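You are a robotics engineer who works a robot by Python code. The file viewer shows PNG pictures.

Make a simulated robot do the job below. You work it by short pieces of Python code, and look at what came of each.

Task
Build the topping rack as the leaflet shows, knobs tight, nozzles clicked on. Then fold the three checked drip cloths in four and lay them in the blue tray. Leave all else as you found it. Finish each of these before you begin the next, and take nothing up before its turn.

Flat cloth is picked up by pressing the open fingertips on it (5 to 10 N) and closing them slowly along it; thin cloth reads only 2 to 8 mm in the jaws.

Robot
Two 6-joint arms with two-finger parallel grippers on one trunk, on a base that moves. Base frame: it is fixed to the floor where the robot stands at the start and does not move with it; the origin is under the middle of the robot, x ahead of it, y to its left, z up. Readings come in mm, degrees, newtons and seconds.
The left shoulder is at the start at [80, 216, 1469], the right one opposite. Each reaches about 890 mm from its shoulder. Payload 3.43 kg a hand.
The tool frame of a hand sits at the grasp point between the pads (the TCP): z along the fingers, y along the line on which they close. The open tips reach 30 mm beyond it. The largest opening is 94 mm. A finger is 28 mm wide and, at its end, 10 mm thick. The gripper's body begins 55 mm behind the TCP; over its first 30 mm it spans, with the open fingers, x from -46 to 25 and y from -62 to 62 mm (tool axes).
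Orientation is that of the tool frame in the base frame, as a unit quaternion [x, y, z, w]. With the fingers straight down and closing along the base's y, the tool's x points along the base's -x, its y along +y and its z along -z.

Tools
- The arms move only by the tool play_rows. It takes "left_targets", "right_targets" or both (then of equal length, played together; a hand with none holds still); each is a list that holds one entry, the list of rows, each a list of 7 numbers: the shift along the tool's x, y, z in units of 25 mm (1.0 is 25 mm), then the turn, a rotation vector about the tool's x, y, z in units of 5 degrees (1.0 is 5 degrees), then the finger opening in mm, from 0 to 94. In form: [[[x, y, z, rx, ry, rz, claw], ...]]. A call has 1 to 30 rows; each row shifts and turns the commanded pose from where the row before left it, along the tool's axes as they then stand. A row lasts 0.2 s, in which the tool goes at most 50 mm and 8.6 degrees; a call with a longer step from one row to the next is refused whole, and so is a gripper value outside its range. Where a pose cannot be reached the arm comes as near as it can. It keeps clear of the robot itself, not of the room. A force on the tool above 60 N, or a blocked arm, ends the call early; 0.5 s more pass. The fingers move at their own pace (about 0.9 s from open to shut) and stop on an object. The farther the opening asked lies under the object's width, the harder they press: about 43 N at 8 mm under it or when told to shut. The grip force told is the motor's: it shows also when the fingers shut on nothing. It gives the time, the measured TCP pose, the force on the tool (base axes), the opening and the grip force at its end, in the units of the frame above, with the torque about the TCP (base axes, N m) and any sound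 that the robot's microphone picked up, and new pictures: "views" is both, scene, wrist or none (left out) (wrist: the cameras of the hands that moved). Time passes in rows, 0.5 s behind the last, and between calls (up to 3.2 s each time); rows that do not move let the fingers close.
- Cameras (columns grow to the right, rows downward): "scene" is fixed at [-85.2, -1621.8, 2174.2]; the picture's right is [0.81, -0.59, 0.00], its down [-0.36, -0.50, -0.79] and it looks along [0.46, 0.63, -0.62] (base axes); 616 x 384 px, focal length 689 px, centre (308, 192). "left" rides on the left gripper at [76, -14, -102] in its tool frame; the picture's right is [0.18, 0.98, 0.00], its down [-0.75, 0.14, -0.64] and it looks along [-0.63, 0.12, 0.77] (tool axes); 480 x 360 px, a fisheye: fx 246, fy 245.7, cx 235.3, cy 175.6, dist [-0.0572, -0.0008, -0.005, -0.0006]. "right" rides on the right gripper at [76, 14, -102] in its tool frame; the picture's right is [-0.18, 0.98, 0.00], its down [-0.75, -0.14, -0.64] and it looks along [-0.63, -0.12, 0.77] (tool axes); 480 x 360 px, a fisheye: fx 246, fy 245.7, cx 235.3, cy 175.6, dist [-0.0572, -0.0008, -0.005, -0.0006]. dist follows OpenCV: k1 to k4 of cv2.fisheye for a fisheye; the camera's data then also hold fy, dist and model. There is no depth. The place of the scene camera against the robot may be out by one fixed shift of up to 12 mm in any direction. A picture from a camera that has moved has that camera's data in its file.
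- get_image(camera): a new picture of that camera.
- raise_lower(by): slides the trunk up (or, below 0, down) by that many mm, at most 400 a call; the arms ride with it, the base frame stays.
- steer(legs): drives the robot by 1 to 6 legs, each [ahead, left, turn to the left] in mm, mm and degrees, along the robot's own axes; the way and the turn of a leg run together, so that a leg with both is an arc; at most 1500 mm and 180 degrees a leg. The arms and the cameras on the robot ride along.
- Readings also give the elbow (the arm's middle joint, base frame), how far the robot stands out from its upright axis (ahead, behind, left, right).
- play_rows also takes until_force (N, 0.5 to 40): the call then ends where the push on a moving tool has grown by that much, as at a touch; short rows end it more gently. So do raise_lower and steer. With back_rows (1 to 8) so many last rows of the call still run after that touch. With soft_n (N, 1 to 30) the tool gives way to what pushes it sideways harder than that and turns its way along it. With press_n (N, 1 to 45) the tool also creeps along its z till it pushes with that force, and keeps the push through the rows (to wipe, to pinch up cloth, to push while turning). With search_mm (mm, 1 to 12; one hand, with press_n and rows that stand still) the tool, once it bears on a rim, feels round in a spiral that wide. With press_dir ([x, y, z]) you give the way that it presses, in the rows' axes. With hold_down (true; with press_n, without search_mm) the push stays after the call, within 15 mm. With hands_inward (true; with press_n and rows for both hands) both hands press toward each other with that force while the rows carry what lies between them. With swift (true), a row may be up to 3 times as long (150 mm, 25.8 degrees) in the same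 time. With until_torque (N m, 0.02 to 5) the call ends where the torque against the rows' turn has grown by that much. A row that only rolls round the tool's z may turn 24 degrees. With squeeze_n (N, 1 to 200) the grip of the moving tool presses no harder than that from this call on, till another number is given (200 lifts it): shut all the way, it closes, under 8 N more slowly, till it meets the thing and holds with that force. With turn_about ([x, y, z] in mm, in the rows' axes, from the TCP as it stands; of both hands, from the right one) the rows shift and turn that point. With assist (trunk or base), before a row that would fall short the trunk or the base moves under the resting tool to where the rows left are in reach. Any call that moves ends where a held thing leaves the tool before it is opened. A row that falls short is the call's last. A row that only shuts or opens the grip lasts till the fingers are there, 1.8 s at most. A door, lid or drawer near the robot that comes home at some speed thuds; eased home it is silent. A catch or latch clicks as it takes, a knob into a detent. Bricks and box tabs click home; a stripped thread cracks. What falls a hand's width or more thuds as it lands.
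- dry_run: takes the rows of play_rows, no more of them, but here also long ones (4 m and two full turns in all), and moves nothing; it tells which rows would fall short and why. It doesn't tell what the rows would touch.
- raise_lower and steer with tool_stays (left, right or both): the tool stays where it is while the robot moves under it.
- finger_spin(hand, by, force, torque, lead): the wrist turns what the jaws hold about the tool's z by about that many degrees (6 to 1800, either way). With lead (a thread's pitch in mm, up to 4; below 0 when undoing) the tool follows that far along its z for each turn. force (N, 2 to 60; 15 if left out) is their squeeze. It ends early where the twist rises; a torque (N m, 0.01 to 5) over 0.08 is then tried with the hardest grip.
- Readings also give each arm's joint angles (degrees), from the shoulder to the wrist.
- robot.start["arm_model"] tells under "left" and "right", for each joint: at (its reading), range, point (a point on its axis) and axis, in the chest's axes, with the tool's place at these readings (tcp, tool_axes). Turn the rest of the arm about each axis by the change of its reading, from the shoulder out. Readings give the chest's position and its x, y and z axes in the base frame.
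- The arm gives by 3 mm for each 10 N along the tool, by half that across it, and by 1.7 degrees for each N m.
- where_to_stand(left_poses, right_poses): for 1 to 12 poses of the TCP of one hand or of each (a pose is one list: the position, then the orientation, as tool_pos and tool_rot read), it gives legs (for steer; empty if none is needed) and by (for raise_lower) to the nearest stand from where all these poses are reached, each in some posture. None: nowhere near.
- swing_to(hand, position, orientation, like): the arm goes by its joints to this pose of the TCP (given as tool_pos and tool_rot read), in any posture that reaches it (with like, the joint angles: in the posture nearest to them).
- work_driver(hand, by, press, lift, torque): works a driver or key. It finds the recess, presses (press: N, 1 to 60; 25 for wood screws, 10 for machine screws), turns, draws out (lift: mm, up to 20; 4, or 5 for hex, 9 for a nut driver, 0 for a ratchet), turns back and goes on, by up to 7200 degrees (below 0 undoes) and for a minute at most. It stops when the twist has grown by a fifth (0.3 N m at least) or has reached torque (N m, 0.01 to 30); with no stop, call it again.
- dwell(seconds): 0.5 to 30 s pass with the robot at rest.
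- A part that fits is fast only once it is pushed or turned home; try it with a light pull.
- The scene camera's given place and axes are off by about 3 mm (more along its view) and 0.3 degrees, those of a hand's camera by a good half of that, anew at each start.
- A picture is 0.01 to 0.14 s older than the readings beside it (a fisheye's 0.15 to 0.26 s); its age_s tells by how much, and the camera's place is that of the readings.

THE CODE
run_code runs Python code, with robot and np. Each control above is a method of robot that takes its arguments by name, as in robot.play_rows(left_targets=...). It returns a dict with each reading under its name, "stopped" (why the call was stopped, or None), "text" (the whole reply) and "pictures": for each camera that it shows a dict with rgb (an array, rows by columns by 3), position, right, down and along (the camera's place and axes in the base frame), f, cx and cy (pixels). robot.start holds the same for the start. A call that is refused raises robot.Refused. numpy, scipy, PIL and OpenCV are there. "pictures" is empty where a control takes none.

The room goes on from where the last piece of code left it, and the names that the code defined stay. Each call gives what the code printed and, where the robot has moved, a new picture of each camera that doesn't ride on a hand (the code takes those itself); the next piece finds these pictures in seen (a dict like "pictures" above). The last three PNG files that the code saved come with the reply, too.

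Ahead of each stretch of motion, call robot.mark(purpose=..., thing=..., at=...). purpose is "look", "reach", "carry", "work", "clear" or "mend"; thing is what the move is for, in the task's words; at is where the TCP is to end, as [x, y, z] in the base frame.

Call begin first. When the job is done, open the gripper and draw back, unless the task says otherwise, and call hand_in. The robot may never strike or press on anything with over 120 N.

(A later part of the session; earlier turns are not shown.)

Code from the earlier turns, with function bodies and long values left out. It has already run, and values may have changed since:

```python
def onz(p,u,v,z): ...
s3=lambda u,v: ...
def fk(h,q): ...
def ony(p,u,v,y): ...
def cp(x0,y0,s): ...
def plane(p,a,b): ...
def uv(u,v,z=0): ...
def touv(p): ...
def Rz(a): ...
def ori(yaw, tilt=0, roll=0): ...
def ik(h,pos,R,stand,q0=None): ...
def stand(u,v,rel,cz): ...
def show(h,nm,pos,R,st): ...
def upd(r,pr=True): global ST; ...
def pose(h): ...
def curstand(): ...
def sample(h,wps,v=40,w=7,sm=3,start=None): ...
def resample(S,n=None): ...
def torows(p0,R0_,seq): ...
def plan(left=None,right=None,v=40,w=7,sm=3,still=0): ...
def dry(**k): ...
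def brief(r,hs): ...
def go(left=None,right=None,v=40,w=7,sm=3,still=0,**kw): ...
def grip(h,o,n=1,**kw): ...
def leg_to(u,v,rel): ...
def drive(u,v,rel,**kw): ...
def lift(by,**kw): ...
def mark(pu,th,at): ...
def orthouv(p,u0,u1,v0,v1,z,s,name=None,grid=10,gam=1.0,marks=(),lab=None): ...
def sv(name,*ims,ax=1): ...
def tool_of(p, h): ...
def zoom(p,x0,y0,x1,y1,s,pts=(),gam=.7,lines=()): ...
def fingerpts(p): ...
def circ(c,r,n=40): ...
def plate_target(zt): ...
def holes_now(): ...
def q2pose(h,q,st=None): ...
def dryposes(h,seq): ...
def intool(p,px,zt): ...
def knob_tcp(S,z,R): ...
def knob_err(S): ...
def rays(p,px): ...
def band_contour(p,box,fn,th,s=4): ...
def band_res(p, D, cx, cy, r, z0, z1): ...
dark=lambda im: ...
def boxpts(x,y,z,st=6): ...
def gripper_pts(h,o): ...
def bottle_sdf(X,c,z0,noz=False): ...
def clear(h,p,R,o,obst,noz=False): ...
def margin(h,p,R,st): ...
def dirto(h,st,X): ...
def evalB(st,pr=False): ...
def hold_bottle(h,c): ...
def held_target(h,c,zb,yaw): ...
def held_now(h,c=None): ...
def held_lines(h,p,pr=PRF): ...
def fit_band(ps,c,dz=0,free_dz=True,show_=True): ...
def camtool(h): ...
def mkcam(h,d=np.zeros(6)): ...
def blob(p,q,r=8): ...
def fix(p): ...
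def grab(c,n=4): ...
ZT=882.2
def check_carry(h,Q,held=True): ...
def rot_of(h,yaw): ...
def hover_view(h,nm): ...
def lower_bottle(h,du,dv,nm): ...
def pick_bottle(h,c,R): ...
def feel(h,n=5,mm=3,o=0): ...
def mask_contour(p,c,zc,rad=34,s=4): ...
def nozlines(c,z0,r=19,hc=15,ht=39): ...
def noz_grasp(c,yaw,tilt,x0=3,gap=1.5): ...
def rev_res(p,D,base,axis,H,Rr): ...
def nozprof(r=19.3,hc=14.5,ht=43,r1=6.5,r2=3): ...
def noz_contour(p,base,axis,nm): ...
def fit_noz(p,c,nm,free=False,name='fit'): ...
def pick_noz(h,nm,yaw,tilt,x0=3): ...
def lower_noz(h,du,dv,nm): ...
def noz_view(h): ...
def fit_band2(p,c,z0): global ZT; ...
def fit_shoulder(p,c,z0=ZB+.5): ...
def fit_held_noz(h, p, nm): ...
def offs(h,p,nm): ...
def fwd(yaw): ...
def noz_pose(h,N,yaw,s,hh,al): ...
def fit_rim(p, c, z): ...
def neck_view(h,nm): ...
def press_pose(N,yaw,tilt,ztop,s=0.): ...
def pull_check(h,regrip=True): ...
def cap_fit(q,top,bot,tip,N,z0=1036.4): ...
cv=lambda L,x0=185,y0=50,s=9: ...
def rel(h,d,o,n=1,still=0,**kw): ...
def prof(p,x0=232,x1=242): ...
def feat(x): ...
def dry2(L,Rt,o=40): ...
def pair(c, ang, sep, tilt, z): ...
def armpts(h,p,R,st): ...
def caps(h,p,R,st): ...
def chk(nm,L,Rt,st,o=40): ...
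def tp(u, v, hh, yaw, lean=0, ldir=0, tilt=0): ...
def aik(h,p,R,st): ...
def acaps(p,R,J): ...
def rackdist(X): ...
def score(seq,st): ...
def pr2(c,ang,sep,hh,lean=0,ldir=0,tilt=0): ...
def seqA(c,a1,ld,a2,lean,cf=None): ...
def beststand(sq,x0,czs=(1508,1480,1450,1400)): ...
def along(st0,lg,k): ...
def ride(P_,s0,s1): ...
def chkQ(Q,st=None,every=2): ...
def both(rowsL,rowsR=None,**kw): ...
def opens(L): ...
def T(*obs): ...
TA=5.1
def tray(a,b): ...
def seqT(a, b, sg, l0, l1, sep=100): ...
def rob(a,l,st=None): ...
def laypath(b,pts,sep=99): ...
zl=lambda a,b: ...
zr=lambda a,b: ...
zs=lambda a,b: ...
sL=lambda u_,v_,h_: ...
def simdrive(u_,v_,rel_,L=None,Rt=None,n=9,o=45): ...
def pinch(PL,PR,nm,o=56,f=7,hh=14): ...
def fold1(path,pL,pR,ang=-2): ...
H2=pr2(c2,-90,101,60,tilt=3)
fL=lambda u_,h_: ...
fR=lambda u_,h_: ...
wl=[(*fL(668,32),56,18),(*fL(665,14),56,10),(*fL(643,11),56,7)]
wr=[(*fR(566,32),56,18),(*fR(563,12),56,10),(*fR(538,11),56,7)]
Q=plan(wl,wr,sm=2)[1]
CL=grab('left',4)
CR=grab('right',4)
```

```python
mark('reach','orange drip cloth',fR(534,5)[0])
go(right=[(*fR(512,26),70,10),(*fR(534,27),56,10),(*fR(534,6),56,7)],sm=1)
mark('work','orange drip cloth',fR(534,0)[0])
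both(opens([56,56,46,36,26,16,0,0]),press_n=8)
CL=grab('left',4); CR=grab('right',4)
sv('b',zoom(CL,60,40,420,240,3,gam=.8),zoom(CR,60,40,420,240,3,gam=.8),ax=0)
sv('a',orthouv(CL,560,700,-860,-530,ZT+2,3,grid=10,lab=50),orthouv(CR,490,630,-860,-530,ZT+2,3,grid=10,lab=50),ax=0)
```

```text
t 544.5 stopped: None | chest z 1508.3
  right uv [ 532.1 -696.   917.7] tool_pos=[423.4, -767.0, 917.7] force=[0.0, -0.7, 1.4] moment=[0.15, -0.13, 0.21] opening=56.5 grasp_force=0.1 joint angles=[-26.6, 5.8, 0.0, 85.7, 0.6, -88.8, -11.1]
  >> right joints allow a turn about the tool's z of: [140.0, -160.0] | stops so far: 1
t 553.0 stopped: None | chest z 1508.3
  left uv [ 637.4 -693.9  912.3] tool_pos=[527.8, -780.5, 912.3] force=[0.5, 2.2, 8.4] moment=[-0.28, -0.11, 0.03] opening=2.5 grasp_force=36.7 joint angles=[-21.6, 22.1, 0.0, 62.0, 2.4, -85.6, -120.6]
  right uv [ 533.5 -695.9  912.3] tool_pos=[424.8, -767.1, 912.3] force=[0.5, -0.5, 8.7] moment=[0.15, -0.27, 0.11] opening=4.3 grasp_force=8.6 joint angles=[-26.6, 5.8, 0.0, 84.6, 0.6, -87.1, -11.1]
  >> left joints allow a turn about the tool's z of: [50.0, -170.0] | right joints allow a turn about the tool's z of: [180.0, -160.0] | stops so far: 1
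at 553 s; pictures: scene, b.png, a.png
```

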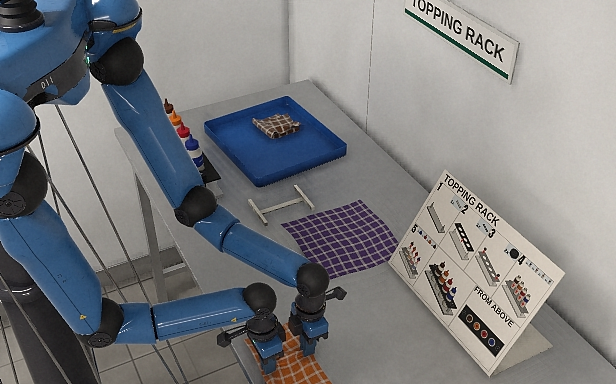

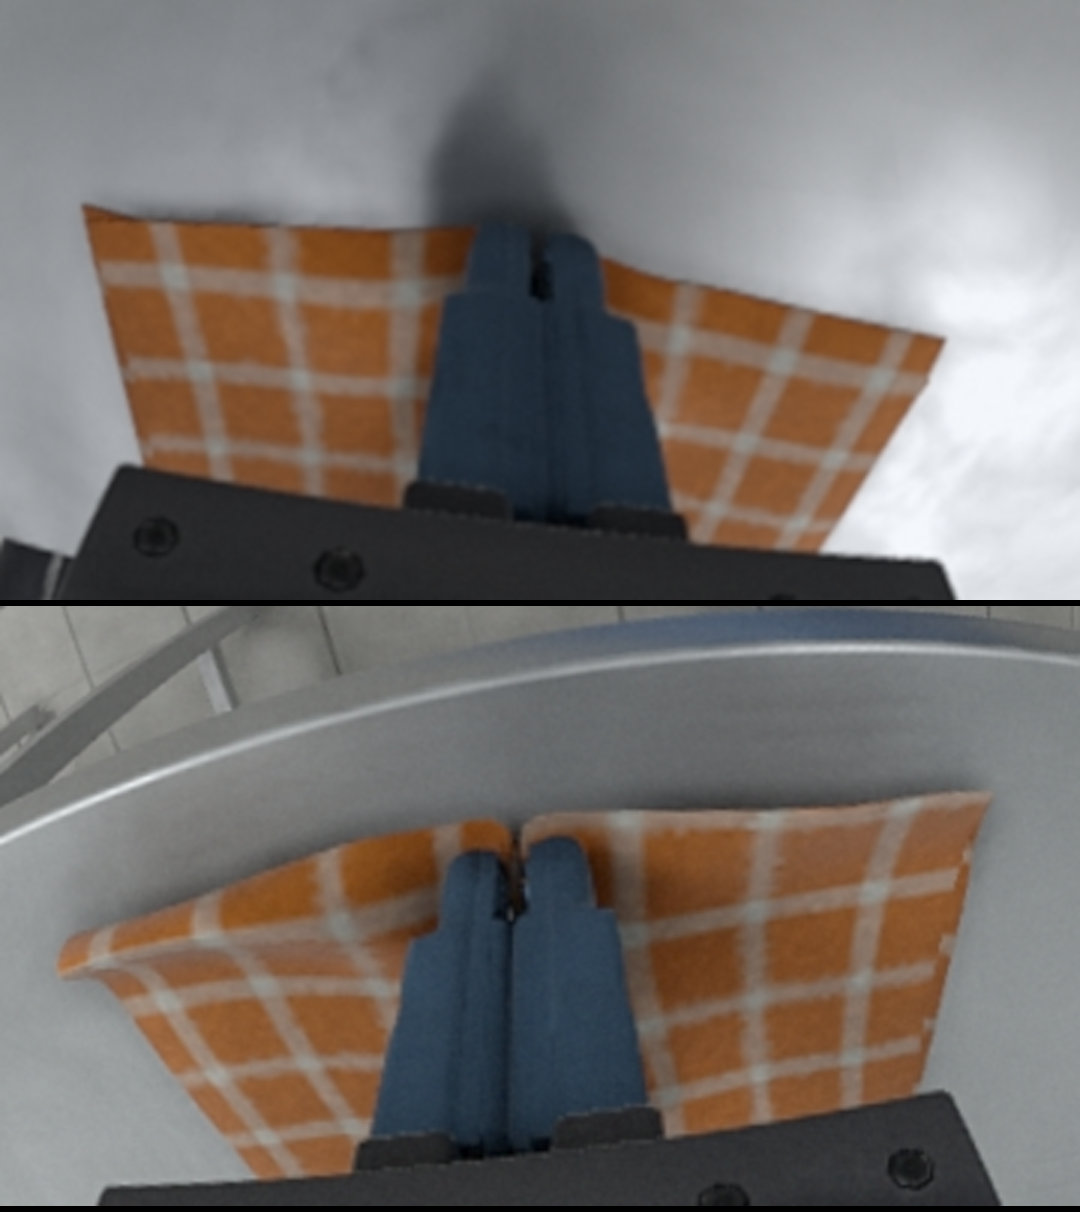

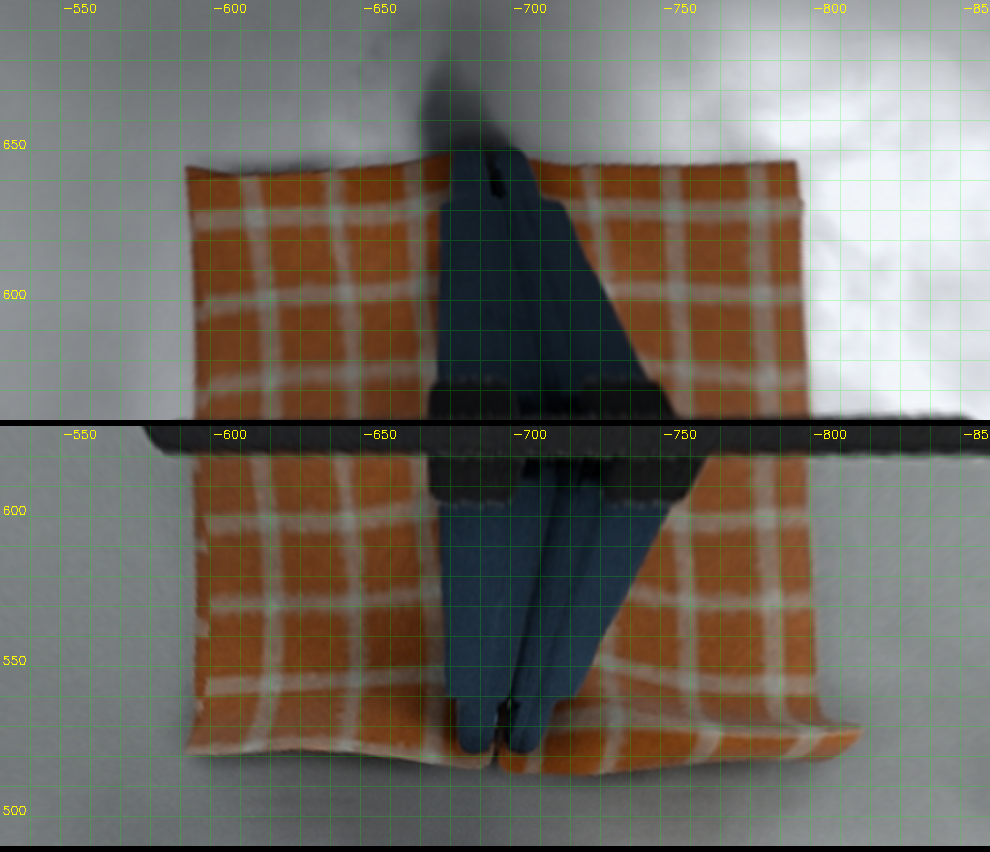

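```python
c2=(585,-695); SEP=101
A1=pr2(c2,-90,SEP,45,tilt=3); A2=pr2((600,-700),-84,SEP,130,6,100,tilt=3)
wl=[(*A1[0],0,14),(*A2[0],0,20)]; wr=[(*A1[1],0,14),(*A2[1],0,20)]
Q=plan(wl,wr,sm=2)[1]; chkQ(Q)
mark('work','orange drip cloth',A2[1][0])
go(left=wl,right=wr,sm=2,still=2)
CL=grab('left',4); CR=grab('right',4); S=grab('scene',6)
sv('b',zoom(CL,120,0,360,240,3,gam=.7),zoom(CR,120,0,360,240,3,gam=.7))
sv('c',zoom(S,220,240,360,384,6,gam=.8))
```

```text
margin (np.float64(6.125052043084622), '8rj6') gripper-obst [257. 403.] gripper-gripper 13
t 555.5 stopped: None | chest z 1508.3
  left uv [ 652.6 -690.6 1039.2] tool_pos=[543.4, -779.5, 1039.2] force=[0.6, 0.9, 0.0] moment=[-0.26, -0.19, -0.06] opening=2.5 grasp_force=37.1 joint angles=[-18.6, 19.0, 0.0, 89.4, 5.6, -104.4, -116.2]
  right uv [ 548.3 -703.6 1038.4] tool_pos=[438.3, -776.9, 1038.4] force=[0.2, -0.3, -0.5] moment=[-0.04, 0.1, -0.19] opening=3.4 grasp_force=4.4 joint angles=[-28.7, 9.2, 0.0, 103.0, -5.1, -108.0, -17.2]
  >> left joints allow a turn about the tool's z of: [50.0, -150.0] | right joints allow a turn about the tool's z of: [190.0, -150.0] | stops so far: 1
at 557 s; pictures: scene, b.png, c.png
```

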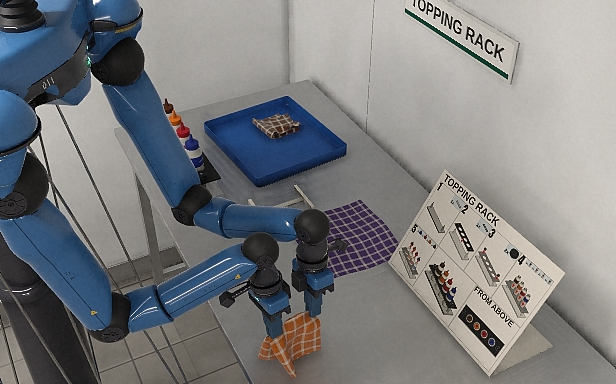

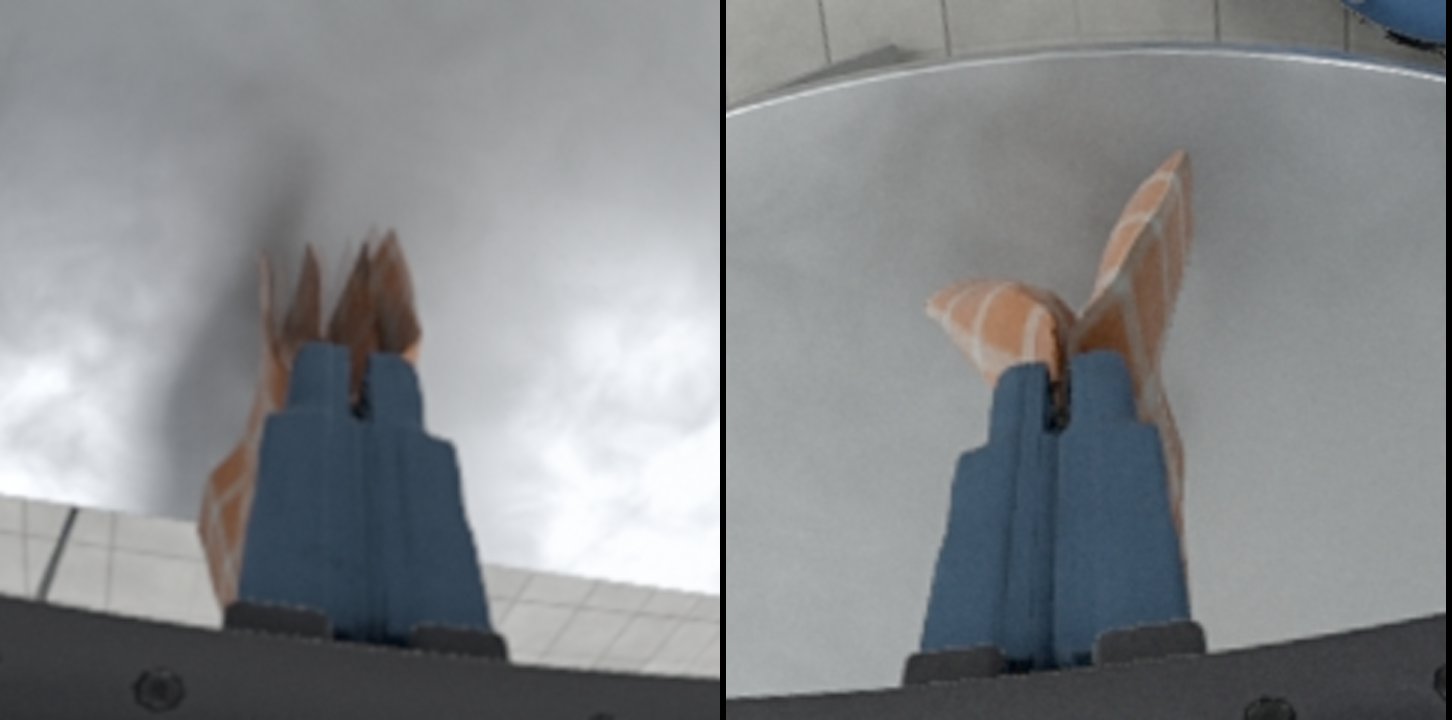

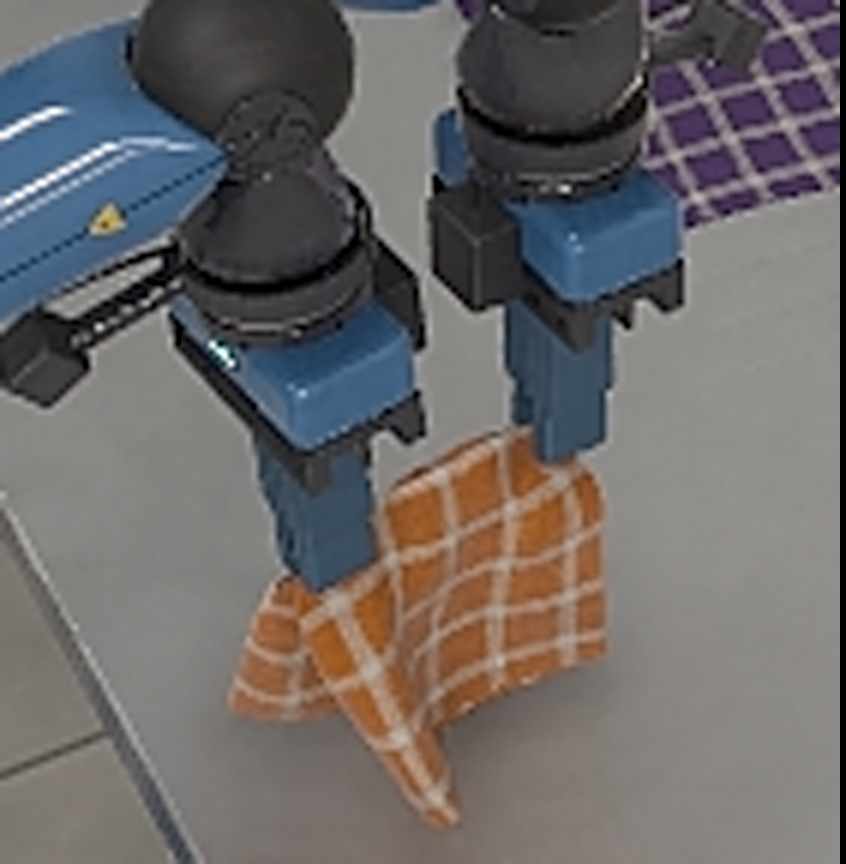

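```python
pts=[(153,140,33,0,22),(152,121,33,0,10),(128,116,31,0,13),(98,108,28,0,16),(68,91,24,0,16),(41,61,20,0,16),(22,28,17,0,14),(13,14,16,0,8)]
a_,b_=laypath(-86,pts,SEP); sq=[(x[:2],y[:2]) for x,y in zip(a_,b_)]
beststand(sq,(325,-32,9),czs=(1508,))
st0=curstand(); hd0=st0[2]+8.5
def carry_plan(hd1):
    ca=hd0+TA-hd1
    C1=pr2(rob(560,10),(ca-84)/2,SEP,165,14,180+(ca-84)/2,tilt=3); C2=pr2(rob(630,15),ca,SEP,185,22,ca+180,tilt=3)
    return [(*C1[0],0,25),(*C2[0],0,25)],[(*C1[1],0,25),(*C2[1],0,25)]
wl,wr=carry_plan(3)
Q=dry(left=wl,right=wr,w=5,sm=3); chkQ(Q)
simdrive(332,10,3,wl[-1][:2],wr[-1][:2]); print(score(sq,stand(332,10,3,1508)))
```

```text
cz 1508 base 335 -26 hd 6.1 margin 8.9 1lj4lo
rows 13
every row is in reach
margin (np.float64(6.2299413790912865), '0rj6') gripper-obst [279. 337.] gripper-gripper 11
[ -5.6 436.   40.9]
[ 208. -402.] [([735.0, -728.0, 1095.0], 268), ([674.0, -812.0, 1095.0], 332)]
[ 239. -357.] [([793.0, -635.0, 1095.0], 220), ([740.0, -724.0, 1095.0], 275)]
[ 265. -309.] [([843.0, -537.0, 1095.0], 175), ([798.0, -631.0, 1095.0], 224)]
[ 288. -260.] [([883.0, -435.0, 1095.0], 162), ([847.0, -532.0, 1095.0], 180)]
[ 306. -208.] [([914.0, -330.0, 1095.0], 129), ([887.0, -430.0, 1095.0], 171)]
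[ 319. -155.] [([936.0, -222.0, 1095.0], 76), ([918.0, -325.0, 1095.0], 224)]
[ 328. -102.] [([948.0, -113.0, 1095.0], 58), ([939.0, -217.0, 1095.0], 254)]
[332. -47.] [([950.0, -3.0, 1095.0], 61), ([950.0, -108.0, 1095.0], 187)]
[330.   7.] [([943.0, 106.0, 1095.0], 63), ([952.0, 2.0, 1095.0], 124)]
(np.float64(7.95600312398128), '7lobst')
at 557 s; pictures: scene
```

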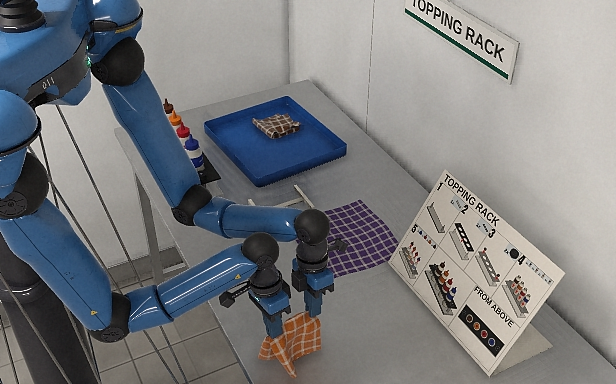

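```python
wl,wr=carry_plan(4)
mark('carry','orange drip cloth',b_[-1][0])
go(left=wl,right=wr,w=5,sm=3)
drive(330,-8,4)
CL=grab('left',4); CR=grab('right',4); S=grab('scene',6)
sv('b',zoom(CL,0,0,480,360,2,gam=.7),zoom(CR,0,0,480,360,2,gam=.7))
sv('c',zoom(S,170,30,360,200,6,gam=.8))
```

```text
t 560.3 stopped: None | chest z 1508.3
  left uv [ 736.1 -729.  1094.6] tool_pos=[620.3, -829.8, 1094.6] force=[-1.2, 2.7, 0.7] moment=[-0.54, -0.29, -0.09] opening=2.5 grasp_force=37.1 joint angles=[-17.1, 23.3, 0.0, 90.5, -4.1, -91.9, -73.3]
  right uv [ 673.2 -811.9 1095. ] tool_pos=[545.8, -902.5, 1095.0] force=[0.3, 1.3, -0.6] moment=[-0.21, 0.1, -0.07] opening=3.4 grasp_force=4.6 joint angles=[-19.5, 24.5, 0.0, 88.6, -3.9, -91.1, -72.8]
  >> left joints allow a turn about the tool's z of: [90.0, -240.0] | right joints allow a turn about the tool's z of: [150.0, -100.0] | stops so far: 1
t 564.1 stopped: None | chest z 1508.3
  left uv [ 942.5   94.9 1094.5] tool_pos=[946.2, -45.5, 1094.5] force=[-1.3, -0.2, 0.9] moment=[0.05, -0.41, -0.03] opening=2.5 grasp_force=37.8 joint angles=[-17.1, 23.2, 0.0, 90.7, -3.9, -91.9, -73.4]
  right uv [ 950.7   -8.8 1095.6] tool_pos=[939.0, -149.2, 1095.6] force=[-1.3, 0.8, -0.1] moment=[-0.11, -0.16, 0.05] opening=3.4 grasp_force=4.1 joint angles=[-19.5, 24.6, 0.0, 88.6, -3.9, -91.1, -72.8]
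  >> stops so far: 1
base uv [330.8  -6.7] rel 3.3
at 564 s; pictures: scene, b.png, c.png
```

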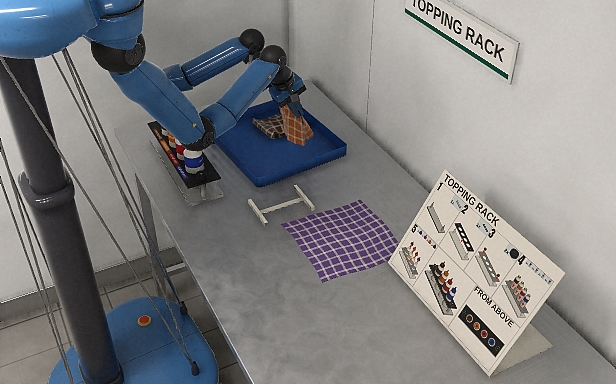

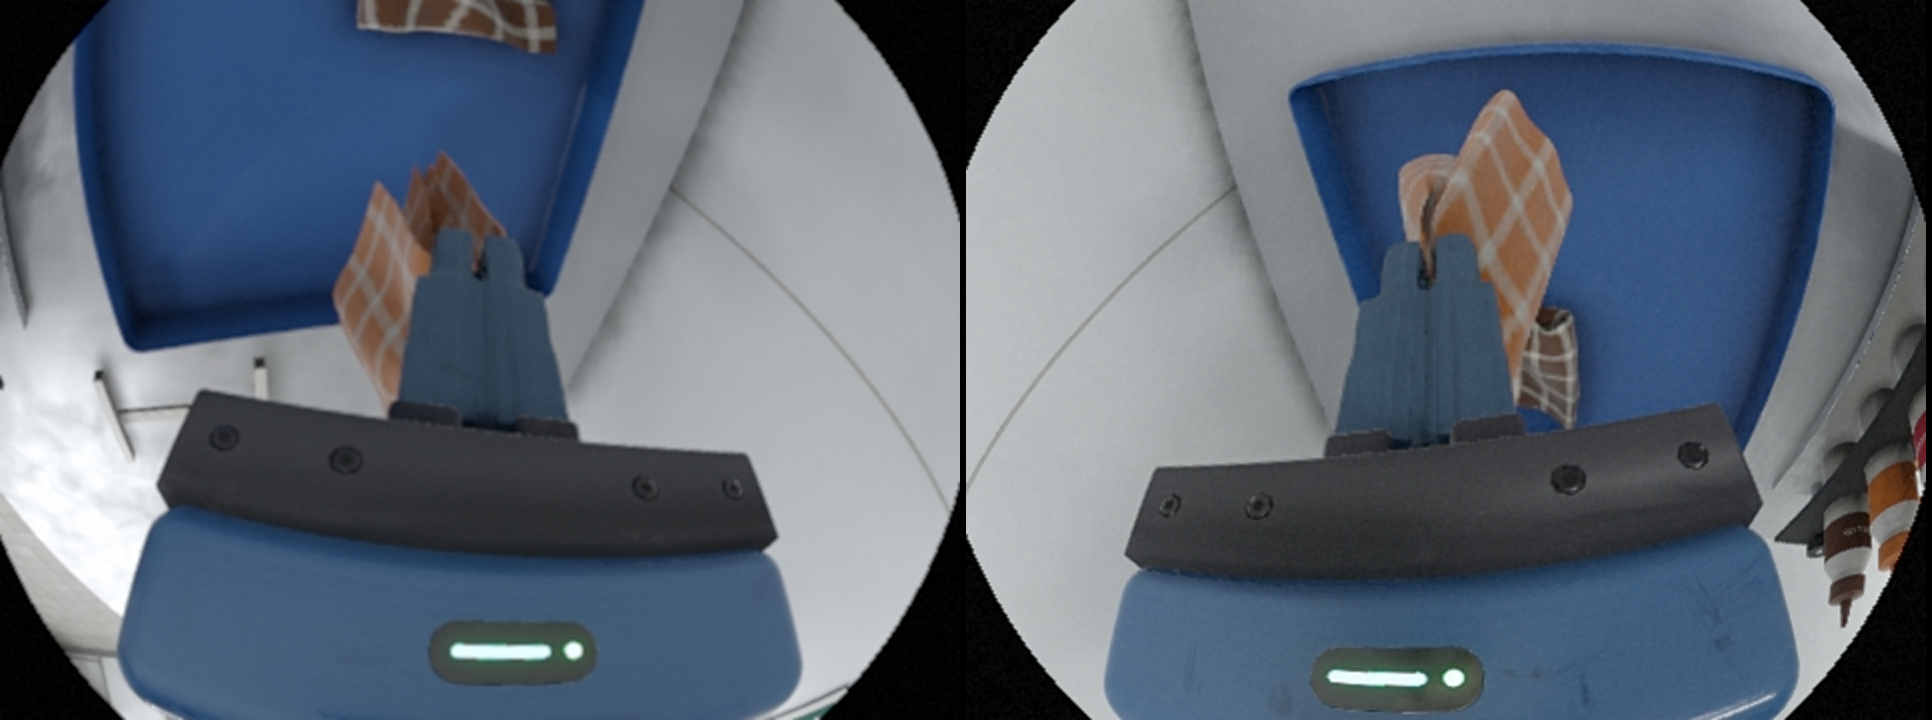

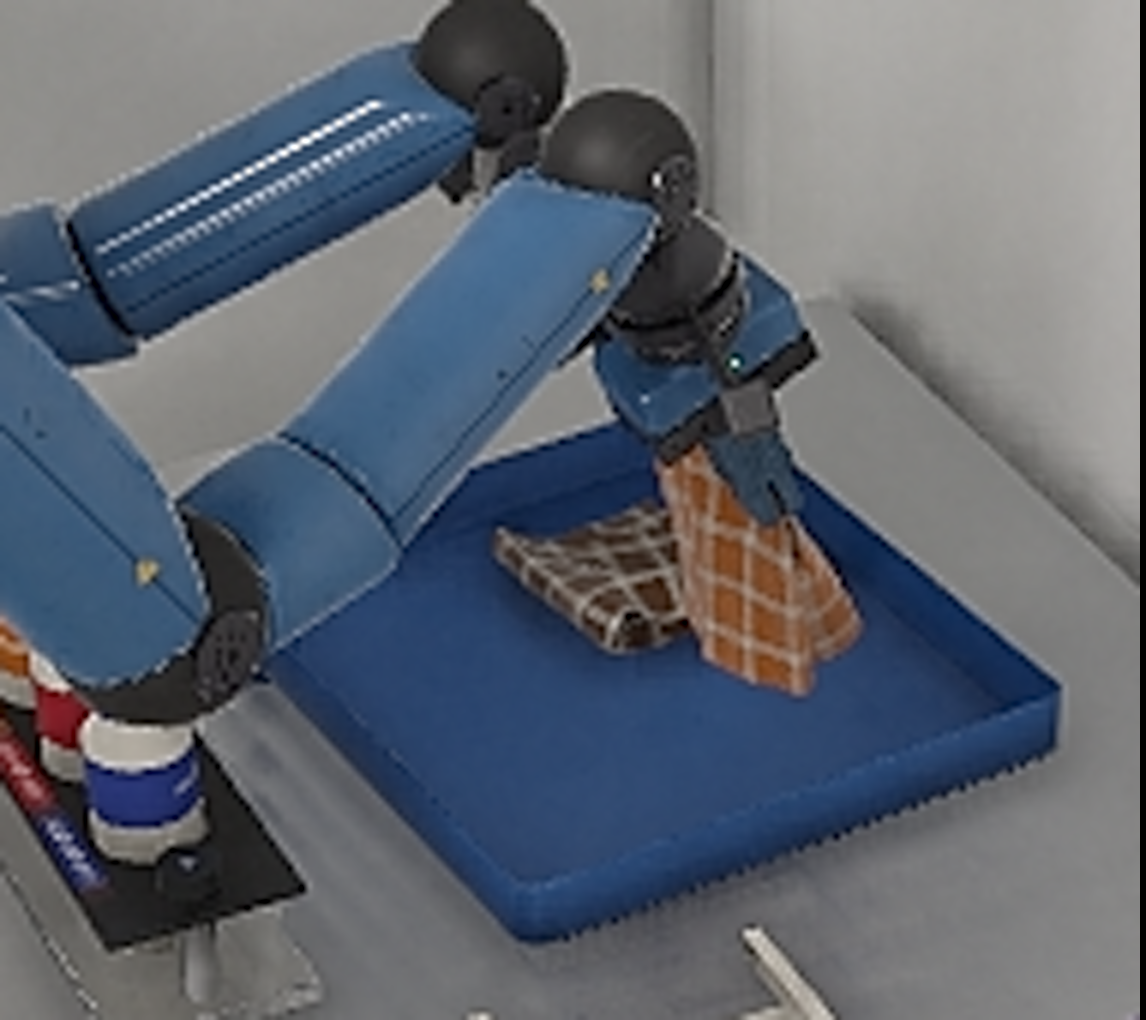

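```python
zs=lambda a,b:(S,170+(a+.5)/6-.5,30+(b+.5)/6-.5); zr=lambda a,b:(CR,(a-966)/2,b/2); zl=lambda a,b:(CL,a/2,b/2)
print('lead tip',T(zr(1505,90),zs(808,692)))
print('lead mid',T(zr(1573,200),zs(705,658)),T(zr(1573,200),zl(334,297)))
print('trail tip',T(zr(1400,170),zs(861,628)))
for a in ((378,181),(417,168),(442,152)):
    for z in (50,65,80): print(a,z,touv(onz(*zl(*a),ZT+z))[:2].round())
sv('a',zoom(CL,150,60,290,220,6,gam=.7),zoom(CR,190,30,330,220,5,gam=.7))
```

```text
lead tip (array([965.7, -40.6,  82.9]), [[-0.2, 0.0], [-0.9, 0.6]])
lead mid (array([934.7,  14.9,  81.2]), [[-0.1, 0.0], [-0.6, 0.5]]) (array([933.2,  10. ,  90.4]), [[0.3, 0.0], [0.1, -0.0]])
trail tip (array([1029.9,    9.2,   74.2]), [[0.1, 0.1], [0.9, 0.4]])
(378, 181) 50 [959.  61.]
(378, 181) 65 [954.  68.]
(378, 181) 80 [950.  74.]
(417, 168) 50 [980.  71.]
(417, 168) 65 [974.  76.]
(417, 168) 80 [969.  82.]
(442, 152) 50 [992.  82.]
(442, 152) 65 [986.  87.]
(442, 152) 80 [980.  92.]
at 564 s; pictures: a.png
```

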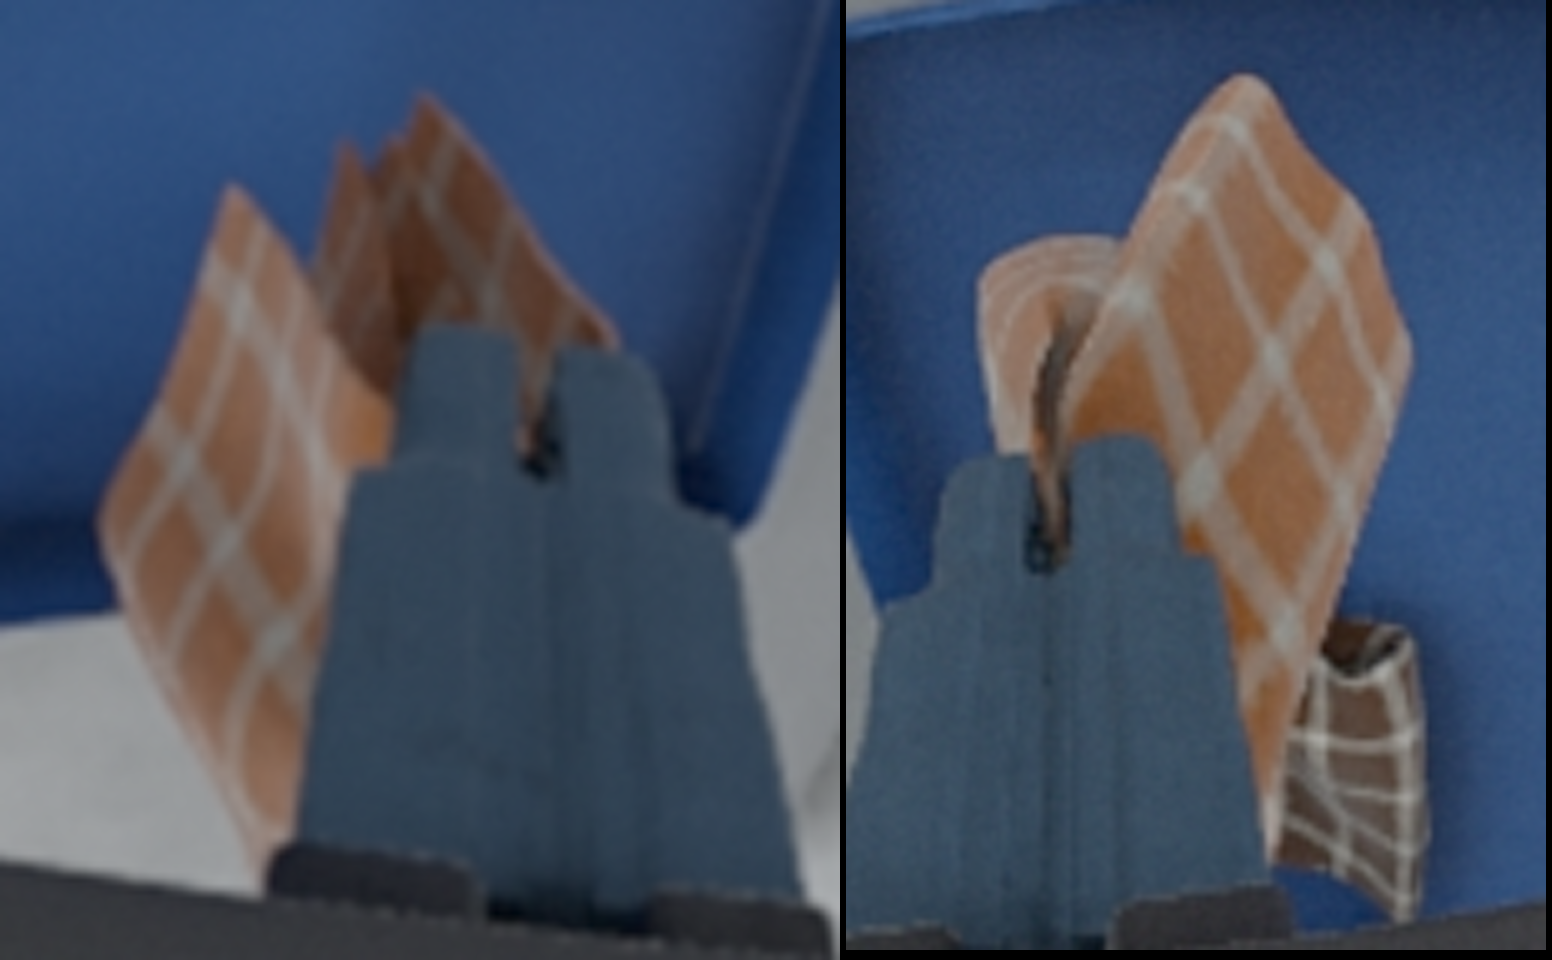

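```python
pts=[(152,132,33,0,22),(151,111,33,0,10),(128,106,31,0,13),(100,99,28,0,16),(72,83,24,0,16),(46,56,20,0,16),(27,26,17,0,14),(15,14,17,0,8)]
wl,wr=laypath(-70,pts,SEP)
Q=plan(wl,wr,sm=2)[1]; chkQ(Q)
mark('carry','orange drip cloth',wr[-1][0])
go(left=wl,right=wr,sm=2,still=2)
CL=grab('left',6); CR=grab('right',6); S=grab('scene',6)
sv('a',orthouv(CL,920,1120,-40,150,ZT+8,4,grid=10,lab=50,gam=.6),orthouv(CR,920,1120,-40,150,ZT+8,4,grid=10,lab=50,gam=.6))
sv('b',zoom(CL,220,80,380,240,5,gam=.6),zoom(CR,100,80,260,240,5,gam=.6))
sv('c',zoom(S,235,85,345,175,9,gam=.7))
```

```text
margin (np.float64(3.851299733875809), '8rj4lo') gripper-obst [169. 177.] gripper-gripper 13
t 569.2 stopped: None | chest z 1508.3
  left uv [948.8 109.3 927.9] tool_pos=[954.5, -32.1, 927.9] force=[-1.0, 0.9, -0.5] moment=[-0.05, -0.33, -0.1] opening=2.5 grasp_force=37.6 joint angles=[-14.6, 25.6, 0.0, 57.8, -2.1, -66.3, -73.8]
  right uv [957.6   6.5 927.9] tool_pos=[948.0, -135.1, 927.9] force=[0.6, -0.2, 0.8] moment=[0.13, 0.09, -0.1] opening=3.5 grasp_force=5.0 joint angles=[-20.4, 29.9, 0.0, 50.6, -2.8, -63.3, -70.7]
  >> left joints allow a turn about the tool's z of: [90.0, -240.0] | right joints allow a turn about the tool's z of: [150.0, -100.0] | stops so far: 1
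at 569 s; pictures: scene, a.png, b.png, c.png
```

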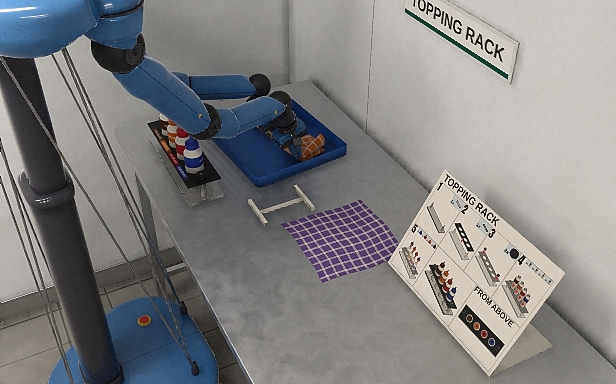

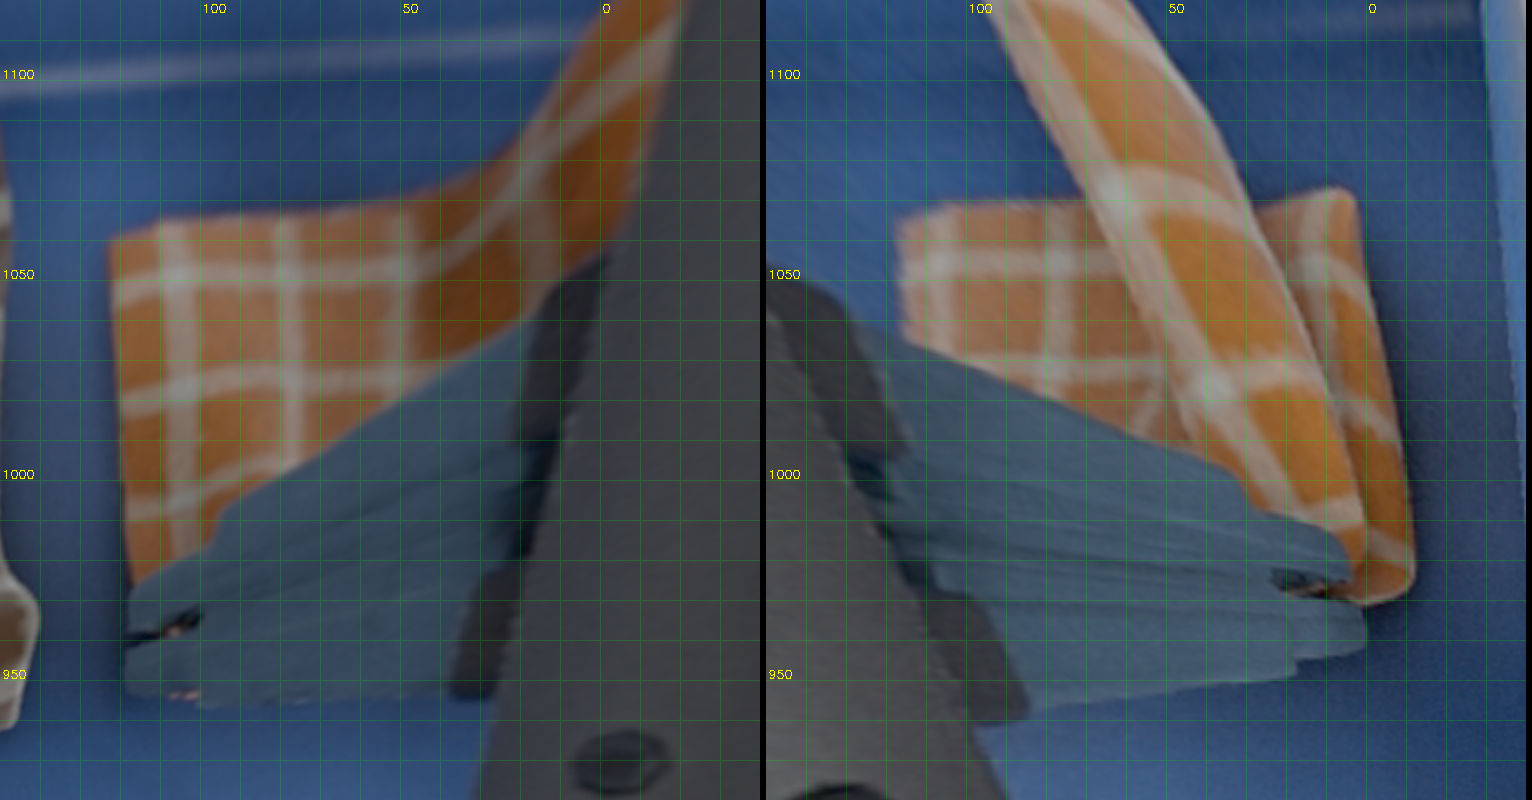

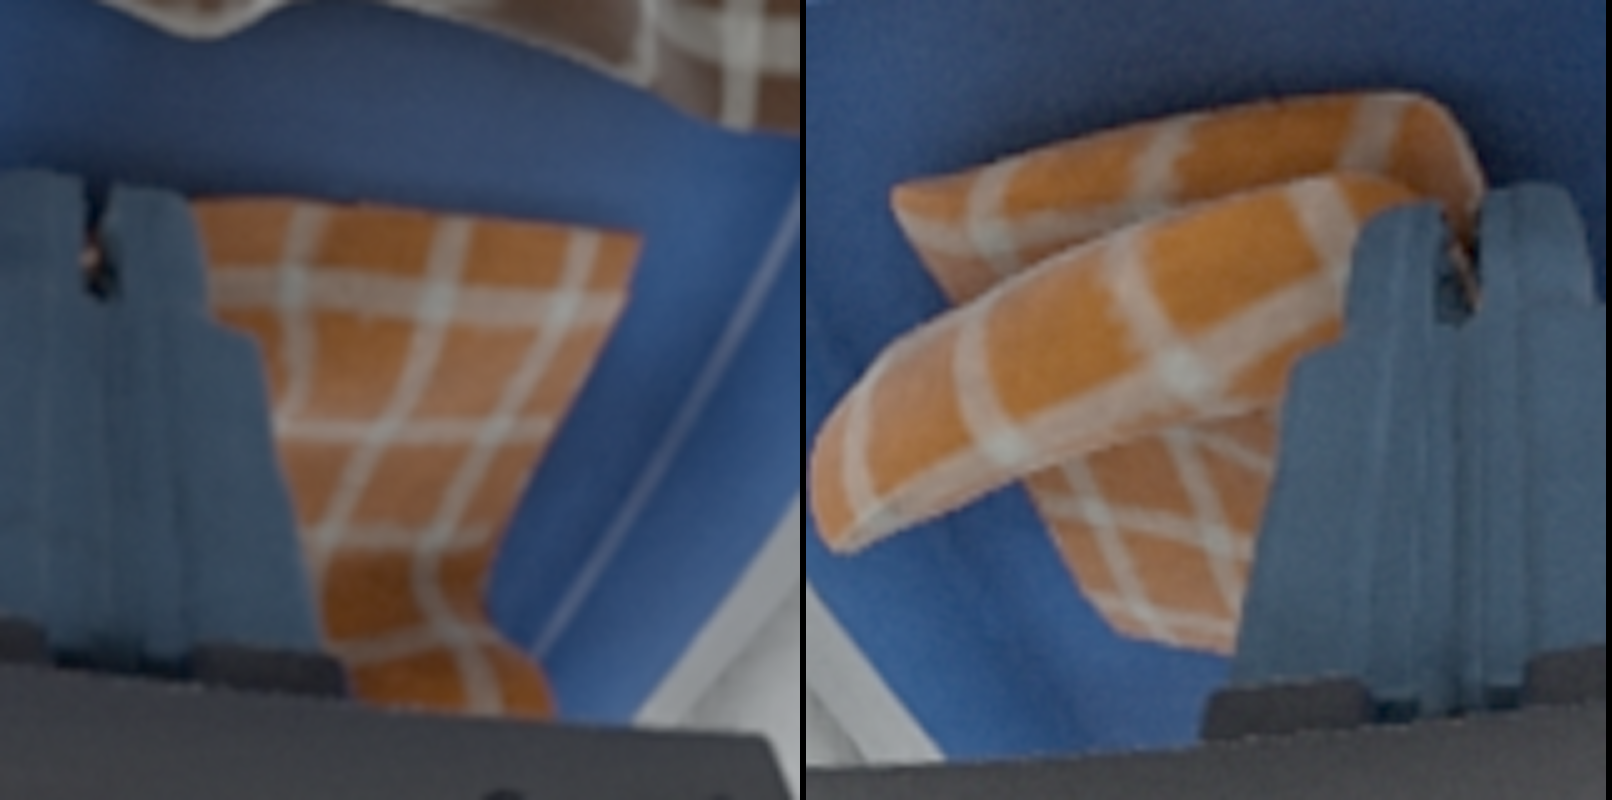

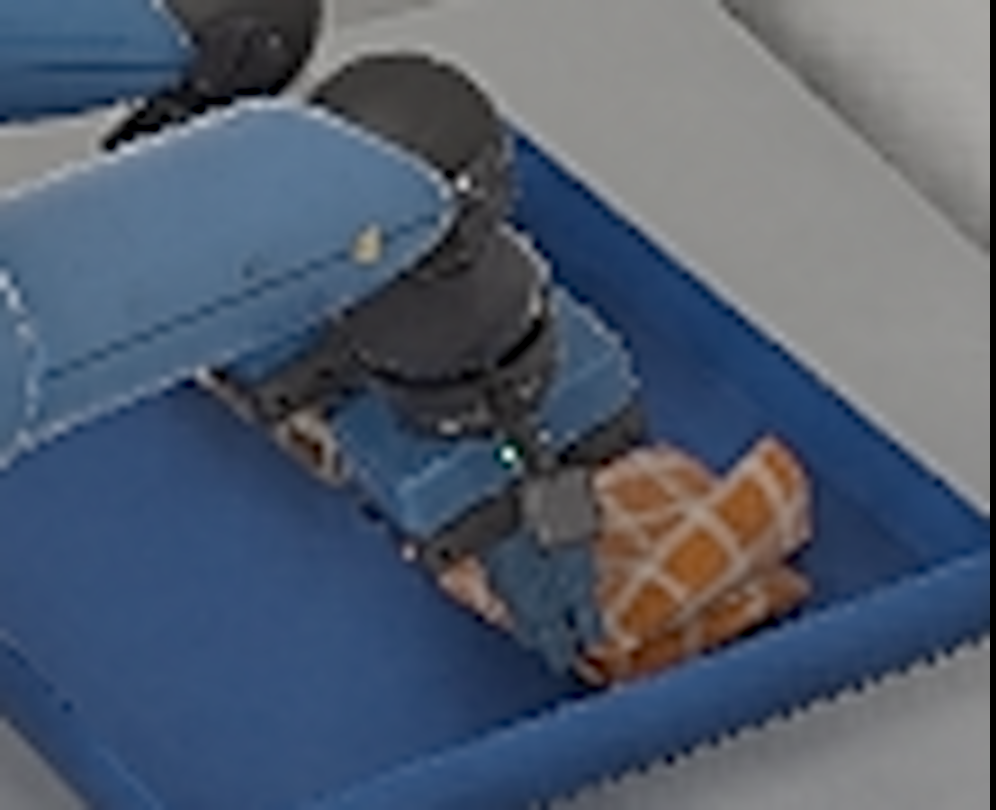

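```python
wl,wr=laypath(-70,[(8,34,17,34,10),(16,95,18,40,25)],SEP+2)
mark('clear','orange drip cloth',wr[-1][0])
both(opens([28,28]))
go(left=wl,right=wr,sm=2,still=2)
CL=grab('left',6); CR=grab('right',6); S=grab('scene',8)
sv('a',orthouv(CL,920,1120,-40,150,ZT+10,4,grid=10,lab=50,gam=.6),orthouv(CR,920,1120,-40,150,ZT+10,4,grid=10,lab=50,gam=.6))
sv('b',zoom(CL,150,50,330,220,5,gam=.6),zoom(CR,140,50,320,220,5,gam=.6))
sv('c',zoom(S,235,85,345,175,9,gam=.7))
```

```text
t 570.6 stopped: None | chest z 1508.3
  left uv [948.3 109.9 928.3] tool_pos=[954.1, -31.5, 928.3] force=[-2.3, 0.3, 1.2] moment=[0.0, -0.44, -0.04] opening=27.5 grasp_force=0.0 joint angles=[-14.5, 25.5, 0.0, 58.0, -2.1, -66.4, -73.9]
  right uv [957.4   6.2 927.9] tool_pos=[947.8, -135.4, 927.9] force=[0.1, 0.6, 0.6] moment=[-0.15, -0.04, -0.12] opening=28.5 grasp_force=0.0 joint angles=[-20.3, 29.9, 0.0, 50.6, -2.8, -63.3, -70.8]
  >> left joints allow a turn about the tool's z of: [90.0, -240.0] | right joints allow a turn about the tool's z of: [150.0, -100.0] | stops so far: 1
t 572.2 stopped: None | chest z 1508.3
  left uv [ 948.3  112.7 1008.3] tool_pos=[954.5, -28.7, 1008.3] force=[-1.4, 1.3, 0.7] moment=[-0.05, -0.49, -0.4] opening=38.5 grasp_force=0.0 joint angles=[-14.3, 23.1, 0.0, 75.9, -2.0, -80.7, -74.7]
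  right uv [ 958.1    6.5 1009.1] tool_pos=[948.5, -135.2, 1009.1] force=[-1.1, 0.9, -1.4] moment=[-0.09, -0.22, -0.07] opening=38.5 grasp_force=0.0 joint angles=[-20.5, 27.4, 0.0, 69.5, -3.0, -79.2, -71.5]
  >> left joints allow a turn about the tool's z of: [90.0, -240.0] | right joints allow a turn about the tool's z of: [240.0, -100.0] | stops so far: 1
at 572 s; pictures: scene, a.png, b.png, c.png
```

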